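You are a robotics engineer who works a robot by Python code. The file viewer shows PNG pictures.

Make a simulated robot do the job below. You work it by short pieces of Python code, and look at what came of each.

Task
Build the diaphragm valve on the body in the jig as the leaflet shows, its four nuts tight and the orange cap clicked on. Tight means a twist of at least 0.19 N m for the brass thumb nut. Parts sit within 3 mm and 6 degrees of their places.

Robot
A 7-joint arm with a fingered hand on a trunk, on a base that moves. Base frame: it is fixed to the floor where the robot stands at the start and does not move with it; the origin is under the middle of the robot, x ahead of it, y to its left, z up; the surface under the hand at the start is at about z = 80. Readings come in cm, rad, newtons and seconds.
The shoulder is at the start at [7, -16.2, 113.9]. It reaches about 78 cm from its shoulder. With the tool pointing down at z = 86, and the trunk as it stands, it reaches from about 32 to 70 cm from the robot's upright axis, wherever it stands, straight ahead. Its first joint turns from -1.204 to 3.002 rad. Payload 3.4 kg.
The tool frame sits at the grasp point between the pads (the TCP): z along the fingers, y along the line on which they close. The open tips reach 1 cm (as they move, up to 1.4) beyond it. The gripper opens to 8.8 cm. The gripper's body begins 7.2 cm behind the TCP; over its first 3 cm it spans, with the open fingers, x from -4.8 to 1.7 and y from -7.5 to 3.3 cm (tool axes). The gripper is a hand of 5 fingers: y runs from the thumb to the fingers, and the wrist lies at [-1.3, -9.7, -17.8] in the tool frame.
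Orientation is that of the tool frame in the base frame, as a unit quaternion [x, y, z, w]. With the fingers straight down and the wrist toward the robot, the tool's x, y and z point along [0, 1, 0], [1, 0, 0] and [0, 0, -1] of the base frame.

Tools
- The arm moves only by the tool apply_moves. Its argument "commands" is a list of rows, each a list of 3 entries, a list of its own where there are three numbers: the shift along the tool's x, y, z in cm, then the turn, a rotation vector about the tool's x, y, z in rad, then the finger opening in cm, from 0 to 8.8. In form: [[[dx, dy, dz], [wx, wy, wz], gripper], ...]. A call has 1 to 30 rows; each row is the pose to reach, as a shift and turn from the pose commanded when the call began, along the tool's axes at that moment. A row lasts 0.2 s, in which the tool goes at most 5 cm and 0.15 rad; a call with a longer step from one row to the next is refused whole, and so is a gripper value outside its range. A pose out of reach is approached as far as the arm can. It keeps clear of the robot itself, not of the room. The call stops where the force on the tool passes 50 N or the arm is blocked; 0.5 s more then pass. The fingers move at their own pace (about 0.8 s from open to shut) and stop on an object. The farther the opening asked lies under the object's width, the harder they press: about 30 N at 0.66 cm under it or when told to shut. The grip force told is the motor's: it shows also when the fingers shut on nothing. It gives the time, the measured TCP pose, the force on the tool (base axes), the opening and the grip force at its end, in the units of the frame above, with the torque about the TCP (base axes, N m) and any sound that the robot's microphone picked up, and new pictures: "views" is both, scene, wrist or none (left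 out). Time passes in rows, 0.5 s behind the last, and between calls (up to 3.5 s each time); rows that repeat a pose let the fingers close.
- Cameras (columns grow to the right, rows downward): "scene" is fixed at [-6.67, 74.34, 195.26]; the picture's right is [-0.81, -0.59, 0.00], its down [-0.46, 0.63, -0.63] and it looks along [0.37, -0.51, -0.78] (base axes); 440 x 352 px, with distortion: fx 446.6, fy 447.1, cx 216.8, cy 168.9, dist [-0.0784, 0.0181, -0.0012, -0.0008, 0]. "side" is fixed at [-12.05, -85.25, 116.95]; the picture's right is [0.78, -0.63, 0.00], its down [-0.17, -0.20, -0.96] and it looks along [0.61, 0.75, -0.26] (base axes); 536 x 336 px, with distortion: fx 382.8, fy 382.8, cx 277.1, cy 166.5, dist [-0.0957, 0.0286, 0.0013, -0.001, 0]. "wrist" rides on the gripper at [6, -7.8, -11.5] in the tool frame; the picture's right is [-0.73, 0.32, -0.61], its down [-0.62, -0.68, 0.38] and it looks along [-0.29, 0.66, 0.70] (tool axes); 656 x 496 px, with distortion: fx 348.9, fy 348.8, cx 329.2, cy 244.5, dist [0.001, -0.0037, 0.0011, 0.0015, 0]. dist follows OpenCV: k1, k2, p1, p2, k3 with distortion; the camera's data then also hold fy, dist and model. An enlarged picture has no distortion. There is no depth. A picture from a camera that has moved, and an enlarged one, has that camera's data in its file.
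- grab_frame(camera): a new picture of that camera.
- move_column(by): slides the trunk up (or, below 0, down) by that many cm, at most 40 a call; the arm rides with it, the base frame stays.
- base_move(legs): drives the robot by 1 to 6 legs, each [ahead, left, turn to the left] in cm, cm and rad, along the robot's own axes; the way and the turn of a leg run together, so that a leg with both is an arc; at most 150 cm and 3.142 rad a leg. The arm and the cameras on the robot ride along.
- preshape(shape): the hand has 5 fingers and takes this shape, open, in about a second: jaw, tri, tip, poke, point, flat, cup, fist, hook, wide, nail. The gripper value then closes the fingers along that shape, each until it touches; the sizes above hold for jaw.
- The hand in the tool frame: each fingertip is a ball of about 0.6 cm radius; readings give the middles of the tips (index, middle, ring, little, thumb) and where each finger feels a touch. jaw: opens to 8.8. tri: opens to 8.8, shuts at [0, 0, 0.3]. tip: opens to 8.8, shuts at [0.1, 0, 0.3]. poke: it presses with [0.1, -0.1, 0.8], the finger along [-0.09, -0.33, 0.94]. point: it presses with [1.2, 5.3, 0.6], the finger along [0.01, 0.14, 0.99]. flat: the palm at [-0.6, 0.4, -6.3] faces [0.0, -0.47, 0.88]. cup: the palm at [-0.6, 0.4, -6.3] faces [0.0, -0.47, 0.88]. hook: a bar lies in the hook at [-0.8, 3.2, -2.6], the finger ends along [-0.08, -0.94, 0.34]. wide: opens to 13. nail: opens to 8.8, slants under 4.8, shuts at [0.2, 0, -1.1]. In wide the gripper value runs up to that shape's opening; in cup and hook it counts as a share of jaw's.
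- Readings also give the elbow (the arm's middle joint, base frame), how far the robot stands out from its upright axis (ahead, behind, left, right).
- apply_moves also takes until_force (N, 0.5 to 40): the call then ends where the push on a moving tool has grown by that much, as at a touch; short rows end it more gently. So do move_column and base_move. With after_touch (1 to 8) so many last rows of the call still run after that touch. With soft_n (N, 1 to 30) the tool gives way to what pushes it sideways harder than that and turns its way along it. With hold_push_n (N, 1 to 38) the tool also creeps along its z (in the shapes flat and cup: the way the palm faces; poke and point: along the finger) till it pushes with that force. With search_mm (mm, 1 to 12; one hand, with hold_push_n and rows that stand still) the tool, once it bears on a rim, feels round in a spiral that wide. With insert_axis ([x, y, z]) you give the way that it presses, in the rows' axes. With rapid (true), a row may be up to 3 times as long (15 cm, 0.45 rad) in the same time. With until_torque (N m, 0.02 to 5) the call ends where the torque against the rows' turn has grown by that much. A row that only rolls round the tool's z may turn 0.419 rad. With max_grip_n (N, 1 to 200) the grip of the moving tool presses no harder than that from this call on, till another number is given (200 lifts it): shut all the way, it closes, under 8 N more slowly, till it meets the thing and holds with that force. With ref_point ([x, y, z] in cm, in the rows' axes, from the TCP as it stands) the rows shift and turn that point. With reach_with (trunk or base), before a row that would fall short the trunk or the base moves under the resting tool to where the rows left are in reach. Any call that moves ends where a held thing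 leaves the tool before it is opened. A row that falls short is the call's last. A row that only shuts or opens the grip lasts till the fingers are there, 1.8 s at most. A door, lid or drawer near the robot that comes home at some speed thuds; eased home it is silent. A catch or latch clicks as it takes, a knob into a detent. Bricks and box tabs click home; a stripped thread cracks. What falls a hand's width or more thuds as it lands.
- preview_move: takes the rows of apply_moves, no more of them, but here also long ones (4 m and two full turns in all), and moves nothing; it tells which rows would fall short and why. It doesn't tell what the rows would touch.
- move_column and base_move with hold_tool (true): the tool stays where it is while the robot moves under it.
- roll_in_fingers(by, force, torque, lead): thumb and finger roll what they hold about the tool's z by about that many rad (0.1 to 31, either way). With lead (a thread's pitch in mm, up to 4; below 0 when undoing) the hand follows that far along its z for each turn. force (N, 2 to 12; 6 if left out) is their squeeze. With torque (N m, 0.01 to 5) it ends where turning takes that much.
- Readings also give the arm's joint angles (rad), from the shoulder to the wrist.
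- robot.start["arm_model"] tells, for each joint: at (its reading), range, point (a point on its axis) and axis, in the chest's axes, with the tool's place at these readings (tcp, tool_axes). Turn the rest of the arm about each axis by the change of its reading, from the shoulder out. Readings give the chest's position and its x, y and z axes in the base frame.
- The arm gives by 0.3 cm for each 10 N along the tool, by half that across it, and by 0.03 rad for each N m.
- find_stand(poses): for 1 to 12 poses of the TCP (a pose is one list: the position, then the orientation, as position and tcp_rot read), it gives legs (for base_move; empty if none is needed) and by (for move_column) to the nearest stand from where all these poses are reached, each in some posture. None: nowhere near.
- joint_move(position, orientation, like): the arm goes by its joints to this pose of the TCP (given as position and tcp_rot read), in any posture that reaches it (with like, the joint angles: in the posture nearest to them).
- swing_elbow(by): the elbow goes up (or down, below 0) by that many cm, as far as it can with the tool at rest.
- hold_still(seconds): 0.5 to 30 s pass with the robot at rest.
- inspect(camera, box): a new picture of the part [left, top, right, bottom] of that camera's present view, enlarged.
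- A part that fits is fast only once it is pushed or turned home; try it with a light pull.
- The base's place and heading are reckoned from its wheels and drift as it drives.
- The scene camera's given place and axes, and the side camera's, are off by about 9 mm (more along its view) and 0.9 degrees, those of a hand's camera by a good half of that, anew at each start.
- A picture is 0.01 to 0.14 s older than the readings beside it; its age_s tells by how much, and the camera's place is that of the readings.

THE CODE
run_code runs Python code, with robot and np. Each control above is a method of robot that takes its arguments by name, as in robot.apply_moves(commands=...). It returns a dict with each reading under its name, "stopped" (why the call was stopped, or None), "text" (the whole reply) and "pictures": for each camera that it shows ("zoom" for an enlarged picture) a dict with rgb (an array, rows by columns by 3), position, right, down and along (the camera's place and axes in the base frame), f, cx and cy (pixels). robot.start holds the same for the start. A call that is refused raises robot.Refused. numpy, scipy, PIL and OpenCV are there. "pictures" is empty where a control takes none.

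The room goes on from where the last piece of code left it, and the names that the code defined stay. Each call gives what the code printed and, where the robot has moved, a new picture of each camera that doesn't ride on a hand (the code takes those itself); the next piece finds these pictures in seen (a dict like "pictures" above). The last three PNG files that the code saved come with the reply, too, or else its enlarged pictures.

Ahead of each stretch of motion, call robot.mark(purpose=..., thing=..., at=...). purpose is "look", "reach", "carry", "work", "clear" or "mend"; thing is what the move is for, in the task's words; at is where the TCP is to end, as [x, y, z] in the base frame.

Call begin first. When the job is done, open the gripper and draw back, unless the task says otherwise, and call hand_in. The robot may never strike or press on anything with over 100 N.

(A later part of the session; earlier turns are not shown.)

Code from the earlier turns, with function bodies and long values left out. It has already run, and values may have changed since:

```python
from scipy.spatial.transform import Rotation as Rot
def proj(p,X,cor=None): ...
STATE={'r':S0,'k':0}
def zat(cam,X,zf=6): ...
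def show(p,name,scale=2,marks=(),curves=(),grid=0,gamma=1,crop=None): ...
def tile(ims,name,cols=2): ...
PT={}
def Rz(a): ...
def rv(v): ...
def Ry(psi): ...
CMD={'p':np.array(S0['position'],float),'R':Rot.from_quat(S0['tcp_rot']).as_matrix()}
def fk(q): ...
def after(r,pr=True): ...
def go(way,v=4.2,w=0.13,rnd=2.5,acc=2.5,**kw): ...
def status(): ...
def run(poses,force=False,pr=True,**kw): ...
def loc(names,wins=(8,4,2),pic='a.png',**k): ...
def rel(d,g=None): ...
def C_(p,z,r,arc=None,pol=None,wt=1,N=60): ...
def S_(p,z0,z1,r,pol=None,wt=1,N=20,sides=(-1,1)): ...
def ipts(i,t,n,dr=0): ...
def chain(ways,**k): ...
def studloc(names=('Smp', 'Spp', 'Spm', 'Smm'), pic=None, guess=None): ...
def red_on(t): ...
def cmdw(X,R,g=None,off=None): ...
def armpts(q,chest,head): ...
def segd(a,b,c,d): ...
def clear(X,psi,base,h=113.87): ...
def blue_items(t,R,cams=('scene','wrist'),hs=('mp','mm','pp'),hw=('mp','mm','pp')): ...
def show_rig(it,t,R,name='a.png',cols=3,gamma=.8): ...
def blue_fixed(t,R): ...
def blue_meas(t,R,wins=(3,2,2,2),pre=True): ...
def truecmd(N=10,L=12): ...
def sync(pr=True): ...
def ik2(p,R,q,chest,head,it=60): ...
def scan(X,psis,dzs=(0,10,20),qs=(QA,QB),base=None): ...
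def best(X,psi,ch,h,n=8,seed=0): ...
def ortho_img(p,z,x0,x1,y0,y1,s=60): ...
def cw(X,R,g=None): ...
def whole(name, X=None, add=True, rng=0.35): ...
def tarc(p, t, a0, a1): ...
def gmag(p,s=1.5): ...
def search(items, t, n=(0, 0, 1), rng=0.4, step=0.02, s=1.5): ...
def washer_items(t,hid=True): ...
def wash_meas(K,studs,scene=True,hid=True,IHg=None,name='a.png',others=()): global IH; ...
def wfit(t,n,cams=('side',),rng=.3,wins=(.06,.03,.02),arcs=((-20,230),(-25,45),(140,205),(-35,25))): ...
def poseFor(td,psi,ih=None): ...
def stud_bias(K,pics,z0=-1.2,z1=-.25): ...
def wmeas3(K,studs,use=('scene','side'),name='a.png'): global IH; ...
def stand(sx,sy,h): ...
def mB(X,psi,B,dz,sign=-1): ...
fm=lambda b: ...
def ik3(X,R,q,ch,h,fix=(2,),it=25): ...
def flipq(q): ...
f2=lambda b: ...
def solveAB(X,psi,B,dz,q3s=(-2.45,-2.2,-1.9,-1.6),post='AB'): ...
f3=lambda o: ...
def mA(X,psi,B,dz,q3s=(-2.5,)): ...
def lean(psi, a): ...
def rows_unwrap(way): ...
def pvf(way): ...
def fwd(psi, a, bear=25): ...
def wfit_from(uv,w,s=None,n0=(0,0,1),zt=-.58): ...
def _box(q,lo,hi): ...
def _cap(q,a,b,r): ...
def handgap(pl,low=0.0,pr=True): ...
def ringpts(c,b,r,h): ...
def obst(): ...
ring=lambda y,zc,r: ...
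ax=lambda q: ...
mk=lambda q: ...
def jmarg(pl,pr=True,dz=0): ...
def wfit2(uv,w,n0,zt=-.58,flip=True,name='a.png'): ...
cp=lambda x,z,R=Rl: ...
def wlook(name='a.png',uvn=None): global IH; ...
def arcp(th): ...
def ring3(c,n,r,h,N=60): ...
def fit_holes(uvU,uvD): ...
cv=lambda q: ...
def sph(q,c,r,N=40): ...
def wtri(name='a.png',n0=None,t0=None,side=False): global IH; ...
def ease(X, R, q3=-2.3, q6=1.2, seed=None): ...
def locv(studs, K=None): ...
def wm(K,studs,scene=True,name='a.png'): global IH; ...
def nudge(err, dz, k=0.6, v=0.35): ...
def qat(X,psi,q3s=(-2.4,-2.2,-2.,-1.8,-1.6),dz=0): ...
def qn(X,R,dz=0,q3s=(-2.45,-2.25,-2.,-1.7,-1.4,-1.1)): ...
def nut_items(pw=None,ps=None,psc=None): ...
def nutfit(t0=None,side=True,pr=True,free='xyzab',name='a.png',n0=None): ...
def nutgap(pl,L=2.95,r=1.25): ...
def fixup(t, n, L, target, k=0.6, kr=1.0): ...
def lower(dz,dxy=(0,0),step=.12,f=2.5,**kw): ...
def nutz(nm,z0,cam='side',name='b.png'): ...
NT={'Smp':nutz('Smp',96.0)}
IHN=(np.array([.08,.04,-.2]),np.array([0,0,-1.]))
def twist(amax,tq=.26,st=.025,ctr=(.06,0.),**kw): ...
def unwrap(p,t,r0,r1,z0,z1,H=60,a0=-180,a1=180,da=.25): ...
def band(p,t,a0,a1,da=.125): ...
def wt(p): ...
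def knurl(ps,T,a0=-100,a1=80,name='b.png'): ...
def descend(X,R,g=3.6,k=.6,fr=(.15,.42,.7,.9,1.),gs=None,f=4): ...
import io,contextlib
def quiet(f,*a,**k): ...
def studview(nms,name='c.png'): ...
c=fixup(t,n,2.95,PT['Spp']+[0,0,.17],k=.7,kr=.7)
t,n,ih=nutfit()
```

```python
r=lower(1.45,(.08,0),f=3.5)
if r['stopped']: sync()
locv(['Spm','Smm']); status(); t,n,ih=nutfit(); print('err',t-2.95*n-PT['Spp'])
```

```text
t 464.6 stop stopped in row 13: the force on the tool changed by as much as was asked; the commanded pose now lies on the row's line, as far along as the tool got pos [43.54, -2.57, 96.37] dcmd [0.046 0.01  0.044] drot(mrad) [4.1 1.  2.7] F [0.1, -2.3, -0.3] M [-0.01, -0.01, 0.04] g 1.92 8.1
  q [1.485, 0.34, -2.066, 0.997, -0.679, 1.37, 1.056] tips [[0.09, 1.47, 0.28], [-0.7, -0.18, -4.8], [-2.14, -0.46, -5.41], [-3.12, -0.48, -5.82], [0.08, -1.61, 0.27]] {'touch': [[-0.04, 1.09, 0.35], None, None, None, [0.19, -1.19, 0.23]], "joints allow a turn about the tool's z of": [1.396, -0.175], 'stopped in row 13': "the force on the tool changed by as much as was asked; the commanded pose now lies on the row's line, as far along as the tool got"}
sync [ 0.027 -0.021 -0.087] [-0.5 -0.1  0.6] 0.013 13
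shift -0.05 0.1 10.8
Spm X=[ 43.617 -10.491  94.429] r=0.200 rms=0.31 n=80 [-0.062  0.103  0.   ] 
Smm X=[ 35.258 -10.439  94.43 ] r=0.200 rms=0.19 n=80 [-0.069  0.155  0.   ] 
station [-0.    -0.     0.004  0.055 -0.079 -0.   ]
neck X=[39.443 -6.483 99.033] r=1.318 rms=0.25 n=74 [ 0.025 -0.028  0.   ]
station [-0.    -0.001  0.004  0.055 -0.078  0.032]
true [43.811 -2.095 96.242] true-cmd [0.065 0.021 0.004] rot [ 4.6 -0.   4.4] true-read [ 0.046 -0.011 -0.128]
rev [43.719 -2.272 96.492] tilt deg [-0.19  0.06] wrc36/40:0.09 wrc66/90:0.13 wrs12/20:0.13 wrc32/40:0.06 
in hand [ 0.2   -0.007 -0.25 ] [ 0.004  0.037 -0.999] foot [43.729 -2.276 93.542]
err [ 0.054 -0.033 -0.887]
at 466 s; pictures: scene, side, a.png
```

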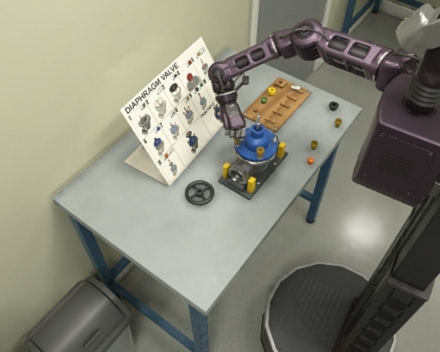

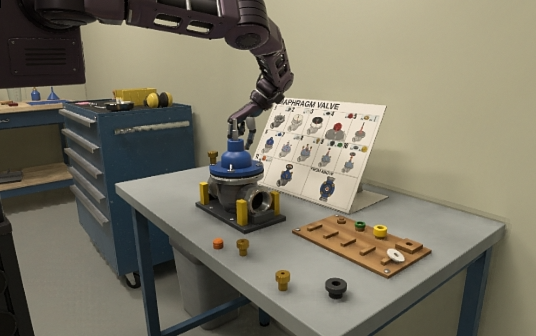

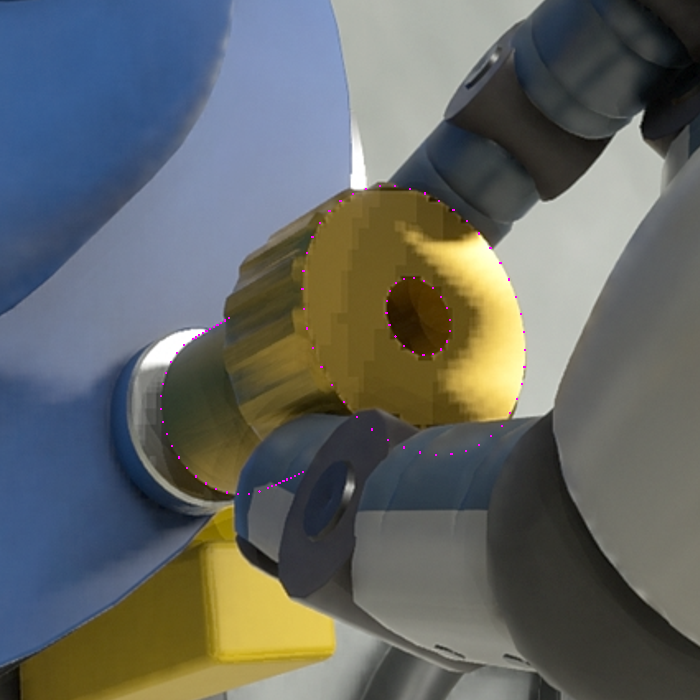

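```python
robot.mark(purpose='work',thing='brass thumb nut',at=[float(v) for v in CMD['p']+[0,0,-.45]])
r=run([rel([.13,-.03,0])])
z0=t[2]; k0=zat('wrist',PT['Spp']+[0,0,.9],4)
r=robot.roll_in_fingers(by=21,force=7,lead=1.3,torque=.09); print(r['text']); after(r,False); sync()
locv(['Spm','Smm']); p,Rt=status(); t,n,ih=nutfit(t0=np.r_[PT['Spp'][:2],z0-.4],n0=(0,0,1),free='xyz'); print('err',t-2.95*n-PT['Spp'],'dz',t[2]-z0)
print(nutz('Spp',96.05,cam='scene'))
```

```text
t 466.1 stop None pos [43.53, -2.61, 96.36] dcmd [0.054 0.117 0.122] drot(mrad) [4.7 1.1 2.1] F [1.0, -1.0, 0.0] M [-0.02, 0.0, 0.01] g 1.92 8.0
  q [1.485, 0.342, -2.066, 0.998, -0.679, 1.368, 1.056] tips [[0.09, 1.47, 0.28], [-0.7, -0.18, -4.8], [-2.14, -0.46, -5.41], [-3.12, -0.48, -5.82], [-0.05, -1.6, 0.21]] {'touch': [[-0.01, 1.06, 0.26], None, None, None, [0.07, -1.17, 0.13]], "joints allow a turn about the tool's z of": [1.396, -0.175]}
time: 535.2
position: [43.27, -2.76, 95.77]
tcp_rot: [-0.476, 0.879, 0.011, -0.016]
wrist_force: [-0.2, 0.5, -0.7]
moment: [-0.02, 0.03, -0.01]
grip_width: 3.91
grasp_force: 0.1
shape: tip
fingertips: [[0.0, 2.65, 0.39], [-0.88, -0.38, -3.98], [-2.12, -0.62, -4.54], [-3.07, -0.7, -5.17], [-0.08, -2.69, 0.19]]
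joint angles: [1.471, 0.344, -2.061, 0.993, -0.691, 1.365, 1.068]
elbow: [33.52, -20.29, 124.68]
trunk travel left (down, up): [-77.9, 16.1]
robot x, y, heading: [-5.27, 0.08, 0.103]
stands out: [62.9, 26.1, 26.1, 31.9]
chest position: [-5.47, 0.02, 129.24]
chest axes: [[0.9951, 0.0989, -0.0013], [-0.0989, 0.9951, 0.0013], [0.0014, -0.0011, 1.0]]
fingers rolled: 20.874
strokes: 30
stopped: the twist at the wrist rose to the torque asked for
sync [-0.006 -0.071 -0.487] [-3.2  4.5 -5.8] 0.011 13
shift 0.025 0.05 11.2
Spm X=[ 43.723 -10.55   94.428] r=0.200 rms=0.46 n=19 [0.046 0.048 0.   ] rejected
Smm X=[ 35.334 -10.546  94.431] r=0.200 rms=0.23 n=80 [0.01 0.05 0.  ] 
station [-0.     0.     0.    -0.006 -0.043  0.003]
neck X=[39.437 -6.44  99.031] r=1.318 rms=0.49 n=44 [0.022 0.017 0.   ]
station [-0.     0.     0.    -0.006 -0.043  0.003]
true [43.762 -2.237 95.783] true-cmd [0.068 0.078 0.031] rot [-1.9  1.1 -2.4] true-read [0.269 0.042 0.013]
rev [43.809 -2.264 96.166] tilt deg [0. 0.] wrc34/40:0.09 wrc79/90:0.13 wrs18/20:0.30 wrc25/40:0.08 
in hand [ 0.003 -0.041 -0.384] [ 0.015  0.033 -0.999] foot [43.809 -2.264 93.216]
err [ 0.135 -0.021 -1.213] dz -0.32615390417399226
rev [43.673 -2.243 95.891] tilt deg [0. 0.] scs18/32:0.66 scc37/40:0.30 scc13/50:0.62 scs4/20:0.29 scc4/50:0.65 
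[43.673 -2.243 95.891]
at 535 s; pictures: scene, side, a.png, b.png
```

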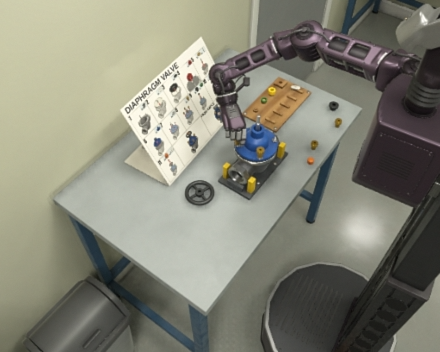

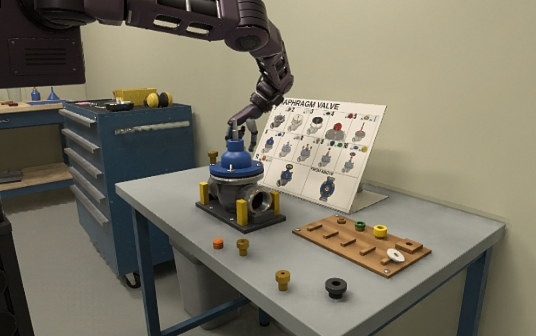

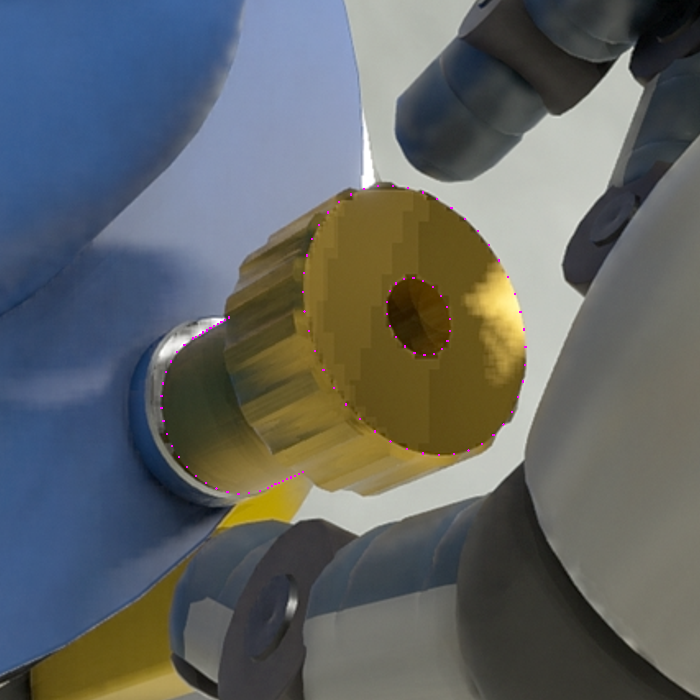

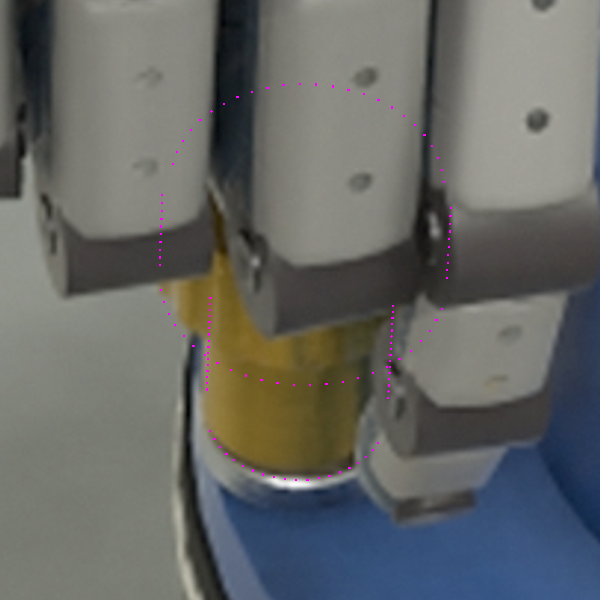

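```python
NT['Spp']=np.r_[PT['Spp'][:2],96.0]; print('nut in tool',Rt.T@(NT['Spp']-p))
print(handgap([(CMD['p'],Rz(-a)@CMD['R'],1.5) for a in (0,.2,.4,.6,.8,1.)],low=.6)); jmarg([(CMD['p'],Rz(-a)@CMD['R'],1.5) for a in (0,.2,.4,.6,.8,1.)])
k0=zat('wrist',PT['Spp']+[0,0,.9],4)
r=after(robot.preshape(shape='tri'),False); CMD['g']=8.8
c=(CMD['p'].copy(),CMD['R'],0.0)
r=run([(c[0],c[1],3.0),c,c],max_grip_n=200)
assert r['grasp_force']>15 and r['touch'][4] is not None
m0=r['moment'][2]; k1=zat('wrist',PT['Spp']+[0,0,.9],4)
r=twist(.96,tq=round(float(np.clip(.28-m0,.15,.38)),2),st=.04,ctr=(.05,0)); print(r['text'][-300:])
if r['stopped']: sync()
k2=zat('wrist',PT['Spp']+[0,0,.9],4)
tile([show(x,None,1,gamma=.7) for x in (k1,k2)],'a.png',2); knurl([k0,k1,k2],NT['Spp'],-210,-30)
```

```text
nut in tool [ 0.055  0.079 -0.213]
0.9ti 1.0ti 1.0ti 0.7ti 0.1ti 0.0ti | min (np.float64(0.0), 'tips', array([43.7, -2.3, 95.8]))
0.0
jm 0.10/6 0.25/6 0.38/6 0.55/6 0.73/6 0.90/6 q [ 1.58  0.65 -2.18  1.55 -0.75  0.52  1.95]
t 538.4 stop None pos [43.48, -2.86, 95.8] dcmd [ 0.009 -0.062  0.048] drot(mrad) [-4.2  1.5 -6.2] F [0.0, -1.6, -0.2] M [-0.02, 0.0, 0.0] g 1.47 21.4
  q [1.471, 0.344, -2.061, 0.993, -0.693, 1.365, 1.068] tips [[0.91, 1.07, 0.31], [-0.66, 1.44, 0.3], [-2.07, -0.57, -4.96], [-3.04, -0.72, -5.4], [0.02, -1.55, 0.15]] {'mean force': [-0.08, 0.08, 0.13], 'touch': [[0.68, 0.88, 0.28], [-0.55, 1.15, 0.27], None, None, [-0.04, -1.09, 0.25]], "joints allow a turn about the tool's z of": [1.396, -0.175]}
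t 541.3 stop stopped in row 8: the torque grew by the amount asked; the commanded pose is now the measured one pos [43.28, -3.09, 95.69] dcmd [-0.1   0.13 -0.15] drot(mrad) [0. 0. 0.] F [-1.0, -4.7, 0.9] M [-0.01, 0.02, 0.28] g 1.42 30.3
  q [1.485, 0.442, -2.061, 1.127, -0.663, 1.187, 1.265] tips [[0.59, 1.24, 0.29], [-1.14, 1.28, 0.19], [-2.15, -0.37, -5.46], [-3.17, -0.51, -5.96], [-0.47, -1.37, 0.1]] {'touch': [[0.32, 0.99, 0.29], [-1.02, 1.15, 0.18], None, None, [-0.28, -1.1, 0.13]], "joints allow a turn about the tool's z of": [1.047, -0.349], 'stopped in row 8': 'the torque grew by the amount asked; the commanded pose is now the measured one'}
turned [-0.006  0.006 -0.251]
t x, y, heading: [-5.26, 0.08, 0.103]
stands out: [61.0, 26.1, 26.1, 34.9]
chest position: [-5.43, -0.05, 129.2]
chest axes: [[0.9951, 0.0991, -0.0008], [-0.0991, 0.9951, 0.0022], [0.001, -0.0021, 1.0]]
stopped in row 8: the torque grew by the amount asked; the commanded pose is now the measured one
sync [-0.036  0.226 -0.176] [ -2.9  -3.9 -15.3] 0.013 16
rev [43.75  -2.119 96.   ] tilt deg [0. 0.] wrc36/40:0.21 wrc68/90:0.60 
rev [43.714 -2.105 96.   ] tilt deg [0. 0.] wrc40/40:0.08 wrc69/90:0.58 
rev [43.745 -2.185 96.   ] tilt deg [0. 0.] wrc39/40:0.17 wrc67/90:0.32
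at 541 s; pictures: scene, side, a.png, b.png
```

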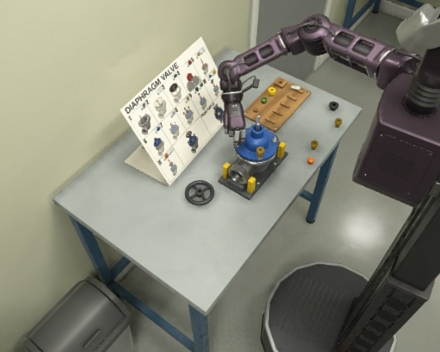

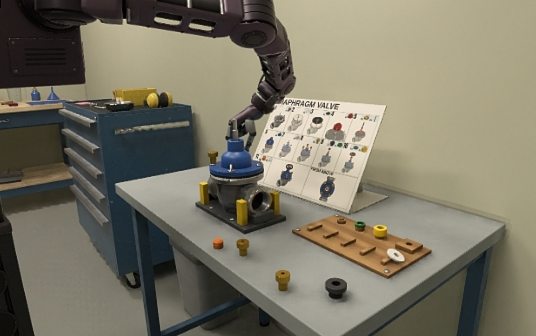

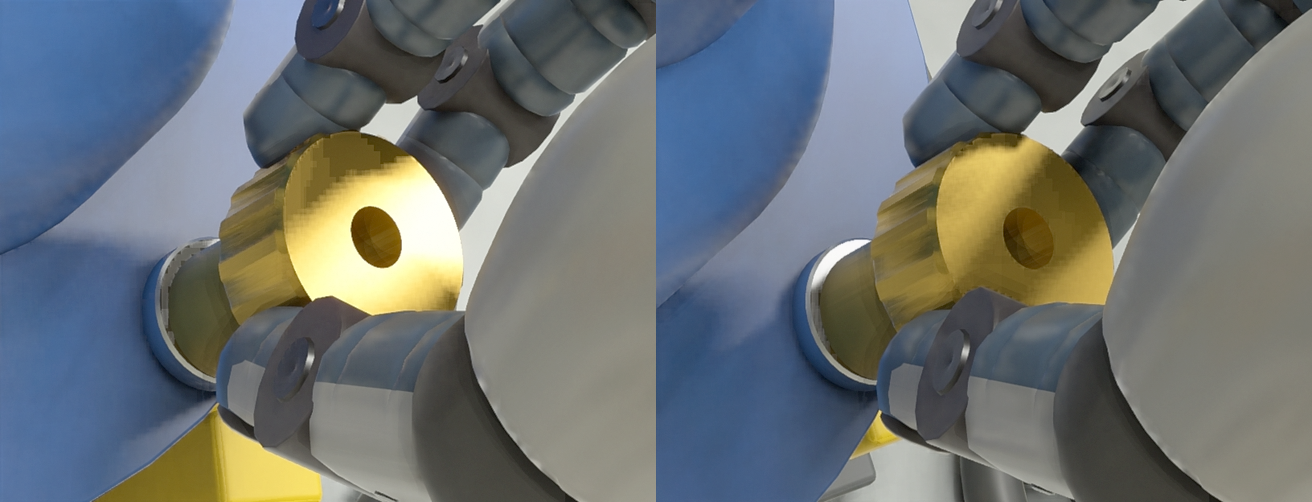

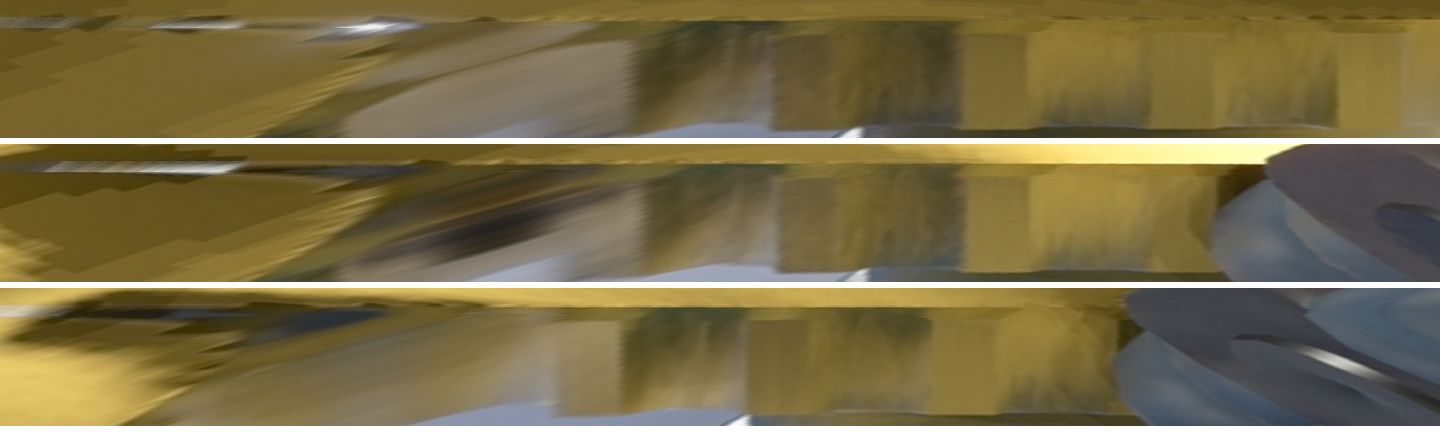

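```python
def easeway(W,g=None,q6=1.2,q3=-2.3,seed=None,pr=True):
    # waypoints (x,y,z,yaw[,q6]) -> commands, leaning where the wrist would bend too far; the posture is tracked along the way
    r=STATE['r']; ch=np.array(r['chest position']); h=r['robot x, y, heading'][2]; q=np.array(r['joint angles'] if seed is None else seed); out=[]; pp,Rp=CMD['p'],CMD['R']
    for w in W:
        p_,R_,_=cw(w[:3],Ry(w[3])); lim=w[4] if len(w)>4 else q6; wv=Rot.from_matrix(R_@Rp.T).as_rotvec()
        for s in (.25,.5,.75):
            q[2]+=.4*(q3-q[2]); q=ik3(pp+(p_-pp)*s,rv(wv*s)@Rp,q,ch,h,it=15)[0]
        q[2]=q3
        for i in range(8):
            q,e,m,el=ik3(p_,R_,q,ch,h,it=30)
            if q[5]<=lim+.005: break
            q2=q.copy(); q2[5]=q[5]-.6*(q[5]-lim); R_=Rz(h)@fk(q2)[1]
        if pr: print('ease',np.round(w[:4],1),'tilt',round(np.degrees(np.arccos(-R_[2,2])),1),'q',np.round(q,2),round(e,2),'m',round(m.min(),2),int(m.argmin())+1)
        out.append((p_,R_,CMD['g'] if g is None else g)); pp,Rp=p_,R_
    return out
ys=list(range(-60,70,10)); print(ys)
for nm in ('nutD','nutA'):
  for dz in (-10,-15,-20,-25):
    print(nm,'dz',dz,' '.join(f2(qn(PT[nm]+[0,0,-.2],y,dz)) for y in ys))
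    print('   +3.2    ',' '.join(f2(qn(PT[nm]+[0,0,3.],y,dz)) for y in ys))
```

```text
[-60, -50, -40, -30, -20, -10, 0, 10, 20, 30, 40, 50, 60]
nutD dz -10  0.05/5 -0.03/5 -0.07/5 -0.06/5  0.04/5  0.12/3  0.13/5  0.19/7  0.32/3  0.57/3  0.75/4  0.81/2  0.80/6
   +3.2      0.12/5  0.08/5  0.10/5  0.06/5  0.16/5  0.32/3  0.27/7  0.15/7  0.43/7  0.61/4  0.68/4  0.73/2  0.75/6
nutD dz -15  0.17/5  0.13/5  0.13/5  0.19/5  0.26/4  0.31/4  0.37/4  0.42/5  0.36/7  0.57/4  0.65/4  0.68/2  0.72/2
   +3.2      0.11/4  0.11/4  0.13/4  0.16/4  0.20/4  0.26/4  0.32/4 -0.02/7  0.45/4  0.53/4  0.58/2  0.61/2  0.65/2
nutD dz -20  0.08/4  0.09/4  0.10/4  0.13/4  0.18/4  0.23/4  0.29/4 -0.02/7  0.43/4  0.50/4  0.54/2  0.58/2  0.62/6
   +3.2      0.05/4  0.05/4  0.07/4  0.10/4  0.14/4  0.20/4  0.26/4  0.08/7  0.40/4  0.45/2  0.48/2  0.52/2  0.51/6
nutD dz -25  0.04/4  0.04/4  0.05/4  0.09/4  0.13/4  0.19/4  0.25/4  0.07/7  0.38/2  0.42/2  0.46/2  0.50/2  0.44/6
   +3.2      0.02/4  0.03/4  0.04/4  0.08/4  0.12/4  0.18/4  0.12/7  0.02/7  0.35/2  0.39/2  0.44/2  0.43/6  0.41/2
nutA dz -10 -0.21/6 -0.18/6 -0.10/6 -0.18/5 -0.23/5 -0.28/5 -0.32/5 -0.29/5 -0.17/5  0.08/5  0.32/4  0.17/7  0.44/4
   +3.2     -0.26/6 -0.22/6 -0.14/6 -0.09/5 -0.15/5 -0.19/5 -0.15/5 -0.03/5  0.12/3  0.18/4  0.24/4  0.25/7  0.36/4
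nutA dz -15 -0.29/6 -0.25/6 -0.16/6 -0.07/4 -0.09/5 -0.09/5 -0.03/5  0.04/4  0.09/4  0.15/4  0.21/4  0.27/4  0.33/4
   +3.2     -0.33/6 -0.29/6 -0.21/6 -0.14/4 -0.13/4 -0.11/4 -0.07/4 -0.03/4  0.03/4  0.09/4  0.15/4  0.21/4  0.28/4
nutA dz -20 -0.35/6 -0.32/6 -0.24/6 -0.18/4 -0.17/4 -0.14/4 -0.10/4 -0.06/4 -0.00/4  0.06/4  0.12/3  0.19/4  0.25/4
   +3.2     -0.39/6 -0.36/6 -0.29/6 -0.23/4 -0.21/4 -0.19/4 -0.15/4 -0.10/4 -0.04/4  0.02/4  0.02/7  0.15/4  0.22/4
nutA dz -25 -0.41/6 -0.38/6 -0.33/6 -0.24/4 -0.23/4 -0.21/4 -0.17/4 -0.11/4 -0.05/4  0.01/4  0.01/7  0.14/4  0.21/4
   +3.2     -0.44/6 -0.42/6 -0.39/6 -0.26/4 -0.25/4 -0.22/4 -0.18/4 -0.13/4 -0.07/4 -0.00/4  0.01/7  0.13/4  0.20/4
at 541 s; pictures: none, as the robot has not moved
```

```python
def qall(X,yaw,dz=0,back=0,left=0):
    r=STATE['r']; h=r['robot x, y, heading'][2]; ch=np.array(r['chest position'])+[0,0,dz]+Rz(h)@[-back,left,0]; p_,R_,_=cw(X,Ry(yaw)); bm=None
    for q3 in (-2.35,-2.1,-1.8,-1.4):
        for q7 in (np.clip(-1.4-.8*np.radians(yaw),-2.6,2.),):
            q,e,m,el=ik3(p_,R_,np.array([1.3,1.,q3,1.8,-2.3 if yaw>-120 else -1,1.,q7]),ch,h,it=30)
            if e<.05 and q[5]>0 and q[3]>0:
                if q[4]>0: m[4]=-(np.pi-q[4])-.28
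                m=m.copy(); m[2]=9
                if bm is None or m.min()>bm[0]: bm=(m.min(),q,el,int(m.argmin())+1)
    return bm
ys=list(range(-130,60,15)); AX=np.array([39.45,-6.4,0])
for back in (0,8,14):
  for dz in (0,-10,-18):
    print('back',back,'dz',dz,'yaws',ys)
    for nm,X in (('ax101',AX+[0,0,101]),('ax107',AX+[0,0,107]),('Smm',PT['Smm']+[0,0,2]),('nutA',PT['nutA']),('cap',np.array([25.3,-19.9,81.3])),('gland',PT['gland']),('yellow',PT['yellow']),('wheel',PT['wheel'])):
        print('  %-6s'%nm,' '.join(f2(qall(X,y,dz,back)) for y in ys))
```

```text
--      --      --      --      --      --      --    0.21/6  0.29/2  0.31/5  0.34/5  0.32/5  0.50/2
back 0 dz -10 yaws [-130, -115, -100, -85, -70, -55, -40, -25, -10, 5, 20, 35, 50]
  ax101  -0.22/6 -0.19/6 -0.14/6 -0.09/6 -0.03/6  0.03/6  0.08/6  0.13/6  0.17/4  0.15/4  0.17/4  0.22/4  0.29/4
  ax107  -0.31/6 -0.27/6 -0.21/6 -0.13/6 -0.05/6  0.03/6  0.11/6  0.19/6  0.19/4  0.17/4  0.19/4  0.24/4  0.31/4
  Smm    -0.11/6 -0.11/6 -0.10/6 -0.08/6 -0.08/6 -0.08/6 -0.08/6 -0.05/6 -0.01/4 -0.02/4  0.01/4  0.07/4  0.15/4
  nutA   -0.08/6 -0.14/6 -0.19/6 -0.24/6 -0.26/6 -0.23/6 -0.11/6 -0.21/5 -0.28/5 -0.31/5 -0.17/5  0.25/5  0.19/7
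  cap    -0.00/6 -0.08/6 -0.17/6 -0.27/6 -0.35/6 -0.39/6 -0.35/6 -0.24/5 -0.38/5 -0.41/5 -0.39/5 -0.27/5  0.11/5
  gland   0.01/6  0.04/6  0.09/6  0.18/6  0.30/5  0.18/5  0.14/5  0.21/5  0.58/5  0.48/7  0.88/2  0.83/6  0.59/6
  yellow    --      --    0.20/6  0.32/6  0.44/6  0.58/6  0.68/5  0.71/5  0.70/7  0.25/7  0.84/4  0.53/4    --  
  wheel     --      --      --      --      --    0.04/6  0.13/2  0.20/2  0.28/2  0.37/6  0.43/2  0.45/5  0.62/2
back 0 dz -18 yaws [-130, -115, -100, -85, -70, -55, -40, -25, -10, 5, 20, 35, 50]
  ax101  -0.35/6 -0.31/6 -0.24/6 -0.16/6 -0.06/6  0.03/6  0.12/6  0.20/6  0.21/4  0.19/4  0.21/4  0.25/4  0.30/7
  ax107  -0.48/6 -0.42/6 -0.34/6 -0.24/6 -0.13/6 -0.01/6  0.10/6  0.21/6  0.30/1  0.28/4  0.30/4  0.34/4  0.23/7
  Smm    -0.22/6 -0.20/6 -0.16/6 -0.11/6 -0.06/6 -0.02/6  0.02/6  0.02/4 -0.02/4 -0.03/4 -0.00/4  0.06/4  0.14/4
  nutA   -0.24/6 -0.28/6 -0.32/6 -0.36/6 -0.38/6 -0.34/6 -0.22/6 -0.14/4 -0.11/4 -0.05/4  0.03/4  0.12/4  0.21/4
  cap    -0.10/6 -0.16/6 -0.23/6 -0.31/6 -0.40/6 -0.46/6 -0.45/6 -0.31/6 -0.23/4 -0.19/4 -0.13/4 -0.05/4  0.03/4
  gland  -0.27/6 -0.24/6 -0.17/6 -0.01/6  0.20/6  0.39/5  0.43/5  0.55/4  0.63/4  0.50/7  0.70/2  0.75/6  0.50/6
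  yellow    --   -0.06/6  0.06/6  0.17/6  0.28/6  0.42/6  0.58/6  0.76/6  0.56/7 -0.11/7  0.63/7  0.64/6  0.29/6
  wheel     --      --      --      --   -0.14/6  0.01/6  0.14/6  0.22/2  0.29/2  0.37/2  0.50/6  0.62/5  0.66/2
back 8 dz 0 yaws [-130, -115, -100, -85, -70, -55, -40, -25, -10, 5, 20, 35, 50]
  ax101  -0.28/6 -0.21/6 -0.14/6 -0.07/6 -0.00/6  0.06/6  0.13/6  0.22/6  0.34/6  0.47/5  0.48/5  0.63/4  0.40/7
  ax107  -0.34/6 -0.28/6 -0.20/6 -0.12/6 -0.03/6  0.05/6  0.13/6  0.23/6  0.35/6  0.50/4  0.52/4  0.57/4  0.23/7
  Smm    -0.12/6 -0.10/6 -0.07/6 -0.04/6 -0.02/6  0.01/6  0.05/6  0.13/6  0.25/6  0.23/5  0.31/5  0.50/5  0.58/7
  nutA    0.12/6  0.10/6  0.08/6  0.06/6  0.06/6  0.10/6  0.02/5 -0.17/5 -0.25/5 -0.26/5 -0.16/5  0.32/5  0.74/7
  cap     0.14/6  0.10/6  0.05/6  0.01/6 -0.02/6 -0.02/6  0.02/6 -0.14/5 -0.32/5 -0.35/5 -0.30/5 -0.10/5  0.09/5
  gland   0.27/6  0.36/6  0.44/6  0.52/6  0.44/5  0.21/5  0.10/5  0.05/5  0.27/5  1.06/4  0.87/4  0.60/4    --  
  yellow    --      --      --      --      --      --      --      --      --      --      --      --      --  
  wheel     --      --      --      --      --      --      --      --      --      --      --      --      --  
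back 8 dz -10 yaws [-130, -115, -100, -85, -70, -55, -40, -25, -10, 5, 20, 35, 50]
  ax101  -0.40/6 -0.33/6 -0.24/6 -0.15/6 -0.06/6  0.04/6  0.13/6  0.24/6  0.36/6  0.49/4  0.51/4  0.56/4  0.14/7
  ax107  -0.50/6 -0.42/6 -0.32/6 -0.21/6 -0.10/6  0.01/6  0.13/6  0.24/6  0.37/6  0.51/4  0.52/4  0.57/7  0.09/7
  Smm    -0.23/6 -0.20/6 -0.15/6 -0.10/6 -0.06/6 -0.01/6  0.05/6  0.13/6  0.25/6  0.30/4  0.33/4  0.39/4  0.26/7
  nutA   -0.05/6 -0.07/6 -0.09/6 -0.11/6 -0.11/6 -0.06/6  0.03/6  0.02/5 -0.01/5  0.02/5  0.19/5  0.45/5  0.29/7
  cap     0.00/6 -0.04/6 -0.08/6 -0.13/6 -0.16/6 -0.17/6 -0.13/6 -0.01/6 -0.13/5 -0.12/5 -0.04/5  0.19/5  0.31/7
  gland   0.05/6  0.11/6  0.17/6  0.26/6  0.37/6  0.36/5  0.30/5  0.35/5  0.66/5  0.31/7  1.02/6  0.77/6  0.51/6
  yellow    --      --      --      --      --    0.22/4  0.52/4  0.50/7  0.08/7    --      --      --      --  
  wheel     --      --      --      --      --      --      --    0.11/2  0.28/2  0.38/2  0.45/2  0.48/2  0.03/7
back 8 dz -18 yaws [-130, -115, -100, -85, -70, -55, -40, -25, -10, 5, 20, 35, 50]
  ax101  -0.54/6 -0.45/6 -0.35/6 -0.24/6 -0.12/6 -0.00/6  0.12/6  0.24/6  0.37/6  0.51/6  0.54/4  0.51/7  0.08/7
  ax107  -0.67/6 -0.57/6 -0.45/6 -0.32/6 -0.19/6 -0.05/6  0.09/6  0.22/6  0.35/6  0.47/1  0.48/1  0.39/7  0.05/7
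  Smm    -0.35/6 -0.30/6 -0.24/6 -0.17/6 -0.09/6 -0.01/6  0.07/6  0.16/6  0.27/6  0.29/4  0.32/4  0.38/4  0.10/7
  nutA   -0.19/6 -0.21/6 -0.22/6 -0.23/6 -0.22/6 -0.17/6 -0.07/6  0.09/6  0.12/4  0.17/4  0.24/4  0.08/7  0.24/7
  cap    -0.10/6 -0.13/6 -0.16/6 -0.20/6 -0.23/6 -0.24/6 -0.20/6 -0.09/6  0.01/4  0.03/4  0.09/4  0.16/4  0.03/7
  gland  -0.16/6 -0.11/6 -0.05/6  0.03/6  0.14/6  0.30/6  0.50/5  0.62/5  0.44/7  0.03/7  0.67/7  0.62/6  0.43/6
  yellow    --      --      --      --    0.39/6  0.55/6  0.71/6  0.65/7  0.11/7  0.42/7    --      --      --  
  wheel     --      --      --      --      --      --    0.06/2  0.20/6  0.31/2  0.40/2  0.52/6  0.56/2  0.05/7
back 14 dz 0 yaws [-130, -115, -100, -85, -70, -55, -40, -25, -10, 5, 20, 35, 50]
  ax101     --      --   -0.22/6 -0.10/6  0.01/6  0.12/6  0.23/6  0.35/6  0.49/6  0.63/5  0.67/5  0.71/7 -0.07/7
  ax107     --   -0.43/6 -0.28/6 -0.15/6 -0.03/6  0.08/6  0.20/6  0.33/6  0.47/6  0.63/6  0.80/4  0.54/7 -0.05/7
  Smm    -0.25/6 -0.17/6 -0.10/6 -0.03/6  0.04/6  0.11/6  0.18/6  0.28/6  0.42/6  0.37/5  0.44/5  0.64/5  0.06/7
  nutA    0.09/6  0.12/6  0.13/6  0.15/6  0.17/6  0.22/6  0.17/5 -0.02/5 -0.09/5 -0.04/5  0.18/5  0.26/7  0.94/7
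  cap     0.10/6  0.10/6  0.10/6  0.10/6  0.10/6  0.11/6  0.17/6 -0.01/5 -0.18/5 -0.18/5 -0.07/5  0.26/5  0.20/5
  gland     --      --    0.47/6  0.58/6  0.69/6  0.47/5  0.30/5  0.41/5  0.24/7  0.78/4  0.48/4    --      --  
  yellow    --      --      --      --      --      --      --      --      --      --      --      --      --  
  wheel     --      --      --      --      --      --      --      --      --      --      --      --      --  
back 14 dz -10 yaws [-130, -115, -100, -85, -70, -55, -40, -25, -10, 5, 20, 35, 50]
  ax101     --   -0.48/6 -0.33/6 -0.20/6 -0.07/6  0.06/6  0.18/6  0.31/6  0.46/6  0.62/6  0.79/6  0.43/7 -0.01/7
  ax107     --   -0.59/6 -0.42/6 -0.27/6 -0.13/6  0.01/6  0.15/6  0.29/6  0.44/6  0.59/6  0.74/6  0.32/7  0.05/7
  Smm    -0.35/6 -0.28/6 -0.20/6 -0.11/6 -0.03/6  0.05/6  0.14/6  0.25/6  0.39/6  0.56/6  0.59/4  0.64/7 -0.05/7
  nutA   -0.06/6 -0.04/6 -0.03/6 -0.02/6  0.01/6  0.06/6  0.16/6  0.16/5  0.13/5  0.21/5  0.43/5  0.36/7  0.58/7
  cap    -0.02/6 -0.02/6 -0.03/6 -0.04/6 -0.05/6 -0.03/6  0.03/6  0.14/6  0.02/5  0.05/5  0.17/5  0.43/7  0.26/7
  gland   0.05/6  0.15/6  0.24/6  0.33/6  0.44/6  0.52/5  0.45/5  0.54/5  0.63/7  0.56/7  0.96/6  0.66/6  0.29/6
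  yellow    --      --      --      --      --      --      --      --      --      --      --      --      --  
  wheel     --      --      --      --      --      --      --      --      --      --      --      --      --  
back 14 dz -18 yaws [-130, -115, -100, -85, -70, -55, -40, -25, -10, 5, 20, 35, 50]
  ax101     --   -0.63/6 -0.45/6 -0.30/6 -0.15/6 -0.00/6  0.14/6  0.28/6  0.43/6  0.58/6  0.71/1  0.30/7  0.08/7
  ax107     --      --   -0.57/6 -0.39/6 -0.23/6 -0.07/6  0.09/6  0.24/6  0.39/6  0.53/6  0.55/7  0.22/7  0.14/7
  Smm    -0.48/6 -0.39/6 -0.29/6 -0.19/6 -0.09/6  0.02/6  0.12/6  0.24/6  0.38/6  0.53/6  0.58/4  0.42/7 -0.07/7
  nutA   -0.19/6 -0.17/6 -0.16/6 -0.14/6 -0.10/6 -0.04/6  0.06/6  0.21/6  0.32/4  0.37/4  0.44/4  0.05/7  0.35/7
  cap    -0.12/6 -0.13/6 -0.13/6 -0.13/6 -0.12/6 -0.10/6 -0.04/6  0.07/6  0.21/4  0.23/4  0.29/4  0.37/4 -0.05/7
  gland  -0.11/6 -0.03/6  0.04/6  0.13/6  0.25/6  0.39/6  0.56/6  0.72/5  0.37/7  0.05/7  0.72/7  0.62/6  0.36/6
  yellow    --      --      --      --      --      --      --      --      --      --      --      --      --  
  wheel     --      --      --      --      --      --      --      --      --    0.20/2  0.29/2 -0.08/7    --
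at 541 s; pictures: none, as the robot has not moved
```

```python
import time as _t
def best(X,yaws,**k):
    o=[(qall(X,y,**k),y) for y in yaws]; o=[(b[0],y) for b,y in o if b is not None]; return max(o) if o else (-9,0)
def worst(L,**k):
    o=[qall(X,y,**k) for X,y in L]; return min(-9 if b is None else b[0] for b in o)
t0=_t.time(); CAP=np.array([25.3,-19.9,81.3])
for back,left in ((0,8),(0,13),(3,8),(3,13),(6,5)):
  for dz in (-12,-18):
    k=dict(back=back,left=left,dz=dz)
    print((back,left,dz),'Smm %.2f'%worst([(PT['Smm']+[0,0,z],y) for z in (1.5,3.7) for y in (-27,-45)],**k),'Spm %.2f'%worst([(PT['Spm']+[0,0,z],y) for z in (1.5,) for y in (40,20)],**k),
      ' '.join('%s %.2f@%d'%(nm,*best(X,ys_,**k)) for nm,X,ys_ in (('nutD',PT['nutD'],(-40,-10,20)),('nutA',PT['nutA'],(-40,-20,0,20)),('cap',CAP,(-30,-10,10,30)),('gland',PT['gland'],(-50,-20)),('yel',PT['yellow'],(-50,-30)),('disc',np.array([47.9,-48,81.7]),(-50,-30)),('wheel',PT['wheel'],(0,25)),('ax101',AX+[0,0,101],(-20,0)),('ax107',AX+[0,0,107],(-20,0)))))
print(_t.time()-t0)
```

```text
(0, 8, -12) Smm -0.16 Spm 0.05 nutD 0.72@20 nutA 0.32@20 cap 0.26@30 gland 0.54@-20 yel 0.79@-50 disc 0.83@-50 wheel 0.47@0 ax101 0.15@0 ax107 0.19@0
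(0, 8, -18) Smm -0.16 Spm -0.00 nutD 0.57@20 nutA 0.27@20 cap 0.13@30 gland 0.57@-50 yel 0.70@-30 disc 0.77@-50 wheel 0.52@25 ax101 0.19@0 ax107 0.25@0
(0, 13, -12) Smm -0.19 Spm -0.03 nutD 0.80@20 nutA 0.43@0 cap 0.39@30 gland 0.64@-50 yel 0.45@-50 disc -9.00@0 wheel 0.42@0 ax101 0.19@0 ax107 0.23@0
(0, 13, -18) Smm -0.23 Spm -0.02 nutD 0.64@20 nutA 0.32@0 cap 0.16@10 gland 0.79@-50 yel 0.70@-50 disc 0.48@-50 wheel 0.51@25 ax101 0.23@0 ax107 0.18@0
(3, 8, -12) Smm -0.11 Spm -0.04 nutD 0.78@20 nutA 0.44@20 cap 0.31@30 gland 0.46@-50 yel 0.59@-50 disc 0.58@-50 wheel 0.55@0 ax101 0.27@0 ax107 0.31@0
(3, 8, -18) Smm -0.11 Spm -0.06 nutD 0.65@20 nutA 0.26@20 cap 0.19@30 gland 0.61@-50 yel 0.69@-50 disc 0.80@-50 wheel 0.63@25 ax101 0.31@0 ax107 0.31@0
(3, 13, -12) Smm -0.12 Spm 0.06 nutD 0.85@20 nutA 0.46@0 cap 0.43@30 gland 0.70@-50 yel -9.00@0 disc -9.00@0 wheel 0.50@0 ax101 0.31@0 ax107 0.31@0
(3, 13, -18) Smm -0.16 Spm 0.06 nutD 0.72@20 nutA 0.38@0 cap 0.22@10 gland 0.78@-50 yel -9.00@0 disc -9.00@0 wheel 0.61@25 ax101 0.31@0 ax107 0.25@0
(6, 5, -12) Smm -0.03 Spm 0.03 nutD 0.82@20 nutA 0.42@20 cap 0.18@30 gland 0.70@-20 yel 0.43@-30 disc 0.56@-50 wheel 0.62@25 ax101 0.39@0 ax107 0.41@0
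(6, 5, -18) Smm -0.04 Spm -0.01 nutD 0.70@20 nutA 0.32@20 cap 0.19@30 gland 0.54@-50 yel 0.66@-50 disc 0.77@-50 wheel 0.66@25 ax101 0.41@0 ax107 0.38@0
4.579437494277954
at 541 s; pictures: none, as the robot has not moved
```

```python
for back,left in ((0,0),(0,-5),(0,-10),(5,0),(5,-5),(5,-10),(9,0),(9,-5),(9,-10)):
  for dz in (-12,-18):
    k=dict(back=back,left=left,dz=dz)
    print((back,left,dz),'Smm %.2f %.2f'%tuple(worst([(PT['Smm']+[0,0,z],y) for z in (1.5,3.7)],**k) for y in (-27,-45)),'Spm %.2f %.2f'%tuple(worst([(PT['Spm']+[0,0,1.5],y)],**k) for y in (35,15)),
      ' '.join('%s %.2f@%d'%(nm,*best(X,ys_,**k)) for nm,X,ys_ in (('nutD',PT['nutD'],(-10,20)),('nutA',PT['nutA'],(-20,0,20,35)),('cap',CAP,(-10,10,30,45)),('gland',PT['gland'],(-50,-20)),('yel',PT['yellow'],(-50,-30)),('disc',np.array([47.9,-48,81.7]),(-50,-30)),('wheel',PT['wheel'],(0,25)),('ax101',AX+[0,0,101],(-20,0)),('ax107',AX+[0,0,107],(-20,0)))))
```

```text
(0, 0, -12) Smm -0.03 -0.06 Spm 0.40 0.32 nutD 0.41@20 nutA 0.24@35 cap 0.03@45 gland 0.47@-20 yel 0.71@-30 disc 0.71@-30 wheel 0.46@25 ax101 0.18@-20 ax107 0.23@-20
(0, 0, -18) Smm 0.02 0.00 Spm 0.39 0.32 nutD 0.37@20 nutA 0.12@35 cap 0.00@45 gland 0.57@-20 yel 0.70@-30 disc 0.79@-30 wheel 0.56@25 ax101 0.23@-20 ax107 0.28@0
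(0, -5, -12) Smm 0.06 0.05 Spm 0.38 0.32 nutD 0.13@20 nutA 0.04@35 cap -0.04@45 gland 0.23@-20 yel 0.58@-30 disc 0.53@-50 wheel 0.41@25 ax101 0.26@-20 ax107 0.32@-20
(0, -5, -18) Smm 0.09 0.13 Spm 0.37 0.31 nutD 0.08@-10 nutA -0.01@35 cap -0.10@45 gland 0.39@-20 yel 0.59@-30 disc 0.62@-30 wheel 0.44@25 ax101 0.32@-20 ax107 0.28@0
(0, -10, -12) Smm 0.18 0.17 Spm 0.39 0.35 nutD 0.21@20 nutA -0.05@35 cap -0.08@45 gland 0.09@-50 yel 0.51@-30 disc 0.44@-50 wheel 0.32@25 ax101 0.36@-20 ax107 0.41@-20
(0, -10, -18) Smm 0.18 0.25 Spm 0.39 0.35 nutD 0.09@20 nutA -0.12@35 cap -0.16@45 gland 0.22@-20 yel 0.49@-30 disc 0.52@-30 wheel 0.35@25 ax101 0.41@-20 ax107 0.27@0
(5, 0, -12) Smm 0.06 -0.01 Spm 0.58 0.54 nutD 0.31@-10 nutA 0.34@35 cap 0.26@45 gland 0.46@-20 yel 0.91@-30 disc 0.91@-30 wheel 0.52@25 ax101 0.36@0 ax107 0.40@0
(5, 0, -18) Smm 0.10 0.02 Spm 0.42 0.53 nutD 0.35@20 nutA 0.15@20 cap 0.13@45 gland 0.67@-20 yel 0.78@-30 disc 0.83@-30 wheel 0.53@25 ax101 0.40@0 ax107 0.41@0
(5, -5, -12) Smm 0.11 0.06 Spm 0.60 0.54 nutD 0.39@20 nutA 0.24@35 cap 0.18@45 gland 0.26@-20 yel 0.80@-30 disc 0.69@-30 wheel 0.40@25 ax101 0.41@0 ax107 0.44@0
(5, -5, -18) Smm 0.18 0.10 Spm 0.60 0.53 nutD 0.17@-10 nutA 0.12@35 cap 0.04@45 gland 0.50@-20 yel 0.69@-30 disc 0.75@-30 wheel 0.45@25 ax101 0.44@0 ax107 0.40@0
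(5, -10, -12) Smm 0.19 0.13 Spm 0.61 0.57 nutD 0.30@20 nutA 0.16@35 cap 0.12@45 gland 0.21@-50 yel 0.70@-30 disc 0.53@-30 wheel 0.22@25 ax101 0.48@0 ax107 0.52@0
(5, -10, -18) Smm 0.27 0.17 Spm 0.61 0.56 nutD 0.19@20 nutA 0.03@35 cap -0.01@45 gland 0.34@-20 yel 0.60@-30 disc 0.64@-30 wheel 0.28@25 ax101 0.52@0 ax107 0.38@0
(9, 0, -12) Smm 0.14 0.04 Spm 0.37 0.73 nutD 0.31@-10 nutA 0.32@35 cap 0.38@45 gland 0.52@-20 yel 0.51@-30 disc 0.67@-50 wheel 0.46@25 ax101 0.48@0 ax107 0.48@0
(9, 0, -18) Smm 0.16 0.04 Spm 0.25 0.70 nutD 0.43@-10 nutA 0.27@20 cap 0.25@45 gland 0.71@-20 yel 0.71@-30 disc 0.70@-50 wheel 0.51@25 ax101 0.48@0 ax107 0.45@0
(9, -5, -12) Smm 0.17 0.08 Spm 0.62 0.72 nutD 0.35@20 nutA 0.36@35 cap 0.30@45 gland 0.32@-50 yel 0.81@-30 disc 0.95@-30 wheel 0.27@25 ax101 0.49@0 ax107 0.50@0
(9, -5, -18) Smm 0.20 0.10 Spm 0.44 0.70 nutD 0.27@-10 nutA 0.25@35 cap 0.17@45 gland 0.54@-20 yel 0.75@-30 disc 0.81@-30 wheel 0.35@25 ax101 0.50@0 ax107 0.48@0
(9, -10, -12) Smm 0.21 0.12 Spm 0.81 0.71 nutD 0.39@20 nutA 0.28@35 cap 0.26@45 gland 0.26@-50 yel 0.77@-30 disc 0.72@-30 wheel -9.00@0 ax101 0.51@0 ax107 0.53@0
(9, -10, -18) Smm 0.26 0.14 Spm 0.62 0.70 nutD 0.28@20 nutA 0.17@35 cap 0.13@45 gland 0.41@-20 yel 0.67@-30 disc 0.71@-30 wheel 0.13@25 ax101 0.53@0 ax107 0.48@0
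at 541 s; pictures: none, as the robot has not moved
```

```python
r=STATE['r']; h=r['robot x, y, heading'][2]; DV=Rz(h)@[-9,-6,0]; print(DV)
Xn,Rn=poseFor(PT['nutD'],20,IHN); E=Xn+[0,0,3.4+14]-DV; print(E)
CMD['g']=0.0; c0=(CMD['p'].copy(),CMD['R'],4.8)
W=[(43.9,-2.0,98.6,-222),(47.3,-4.5,101.5,-203),(48.3,-17,101.5,-160),(46.5,-27,101.5,-110),(41.5,-32.5,100.8,-50),(*E,20)]
way=easeway(W,g=5.5)
pl=[c0]+chain([(way,dict(v=3.6,w=.145,rnd=2.0,acc=3))]); pl=[(a,b,max(g,4.8)) for a,b,g in pl]; print(len(pl)); jmarg(pl); print(handgap(pl))
```

```text
[-8.335 -6.894  0.   ]
[ 34.27  -33.719 100.066]
ease [  43.9   -2.    98.6 -222. ] tilt 0.0 q [ 1.66  0.37 -2.3   1.17 -0.45  1.15  1.13] 0.0 m 0.26 6
ease [  47.3   -4.5  101.5 -203. ] tilt 11.1 q [ 1.74  0.4  -2.3   1.18 -0.56  1.19  0.91] 0.0 m 0.22 6
ease [  48.3  -17.   101.5 -160. ] tilt 26.5 q [ 1.83  0.69 -2.3   1.47 -1.13  1.2   0.35] 0.0 m 0.21 6
ease [  46.5  -27.   101.5 -110. ] tilt 27.0 q [ 1.89  1.04 -2.3   1.77 -1.76  1.2  -0.41] 0.0 m 0.21 6
ease [ 41.5 -32.5 100.8 -50. ] tilt 5.7 q [ 1.86  1.36 -2.3   2.08 -2.4   1.2  -1.21] 0.0 m 0.21 6
ease [ 34.3 -33.7 100.1  20. ] tilt 0.0 q [ 1.96  1.86 -2.3   2.09 -1.91  0.68 -3.03] 0.0 m -0.03 7
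34
jm 0.30/6 0.28/6 0.25/6 0.24/6 0.23/6 0.22/6 0.22/6 0.23/6 0.24/6 0.25/6 0.26/6 0.26/6 0.25/6 0.25/6 0.25/6 0.25/6 0.27/6 0.25/6 0.26/6 0.28/6 0.32/6 0.24/5 0.12/5 0.00/5 -0.08/5 -0.05/5 0.04/5 0.28/5 0.37/5 0.02/7 0.54/7 0.66/4 0.69/4 0.05/7 q [ 1.52  1.79 -1.97  2.09 -1.92  0.54 -2.95]
1.0ti 1.7ti 2.6fi 2.9fi 2.7ti 1.5ti 1.8ti 2.5ti 3.2fi 4.7fi 6.6fi 8.3fi 9.0fi 10.3fi 11.4fi 12.3fi 13.3fi 14.1ti 14.0ti 14.1ti 14.4ti 14.9ti 15.6ti 16.2ti 16.9ti 17.3ti 17.7ti 18.3ti 19.0ti 19.7ti 19.9ti 19.7ti 19.4ti 18.0ti | min (np.float64(1.0455821665025333), 'tips', array([43.6, -2.5, 95.7]))
1.0455821665025333
at 541 s; pictures: none, as the robot has not moved
```

```python
ys=list(range(-80,20,10)); print(ys)
for X in ([41.5,-32.5,100.8],[41.5,-32.5,105],[46,-33,101],[46,-38,101],[38,-38,101],E,E+[0,0,4],E-[0,0,3.4]):
    print(np.round(X,1),' '.join(f2(qall(np.array(X,float),y)) for y in ys))
print('Spm',[ (y,np.round(qall(PT['Spm']+[0,0,1.5],y,dz=-14,back=9,left=-6)[1],2)) for y in (45,30,15)])
```

```text
[-80, -70, -60, -50, -40, -30, -20, -10, 0, 10]
[ 41.5 -32.5 100.8] -0.10/6 -0.05/6  0.01/6  0.09/6  0.19/6  0.30/6  0.40/5  0.46/4  0.50/4  0.47/7
[ 41.5 -32.5 105. ] -0.18/6 -0.13/6 -0.07/6  0.01/6  0.10/6  0.21/6  0.33/6  0.41/4  0.45/4  0.38/7
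[ 46 -33 101] -0.02/6  0.04/6  0.11/6  0.19/6  0.29/6  0.40/6  0.49/5  0.56/5  0.68/4  0.42/7
[ 46 -38 101]  0.04/6  0.10/6  0.18/6  0.27/6  0.38/6  0.50/6  0.58/5  0.69/5  0.48/7  0.06/7
[ 38 -38 101] -0.12/6 -0.06/6  0.02/6  0.11/6  0.24/6  0.39/5  0.43/4  0.47/4  0.53/4  0.20/7
[ 34.3 -33.7 100.1] -0.21/6 -0.17/6 -0.10/6 -0.01/6  0.11/6  0.21/4  0.23/4  0.26/4  0.31/4  0.36/4
[ 34.3 -33.7 104.1] -0.30/6 -0.26/6 -0.20/6 -0.11/6  0.05/6  0.15/4  0.17/4  0.21/4  0.25/4  0.31/4
[ 34.3 -33.7  96.7] -0.14/6 -0.09/6 -0.03/6  0.07/6  0.17/5  0.13/5  0.14/5  0.20/5  0.33/5  0.42/4
Spm [(45, array([ 1.89,  0.7 , -2.1 ,  1.67, -1.55,  0.61, -2.82])), (30, array([ 2.05,  0.59, -2.35,  1.75, -1.8 ,  0.54, -2.21])), (15, array([ 2.06,  0.54, -2.35,  1.79, -1.97,  0.7 , -1.79]))]
at 541 s; pictures: none, as the robot has not moved
```

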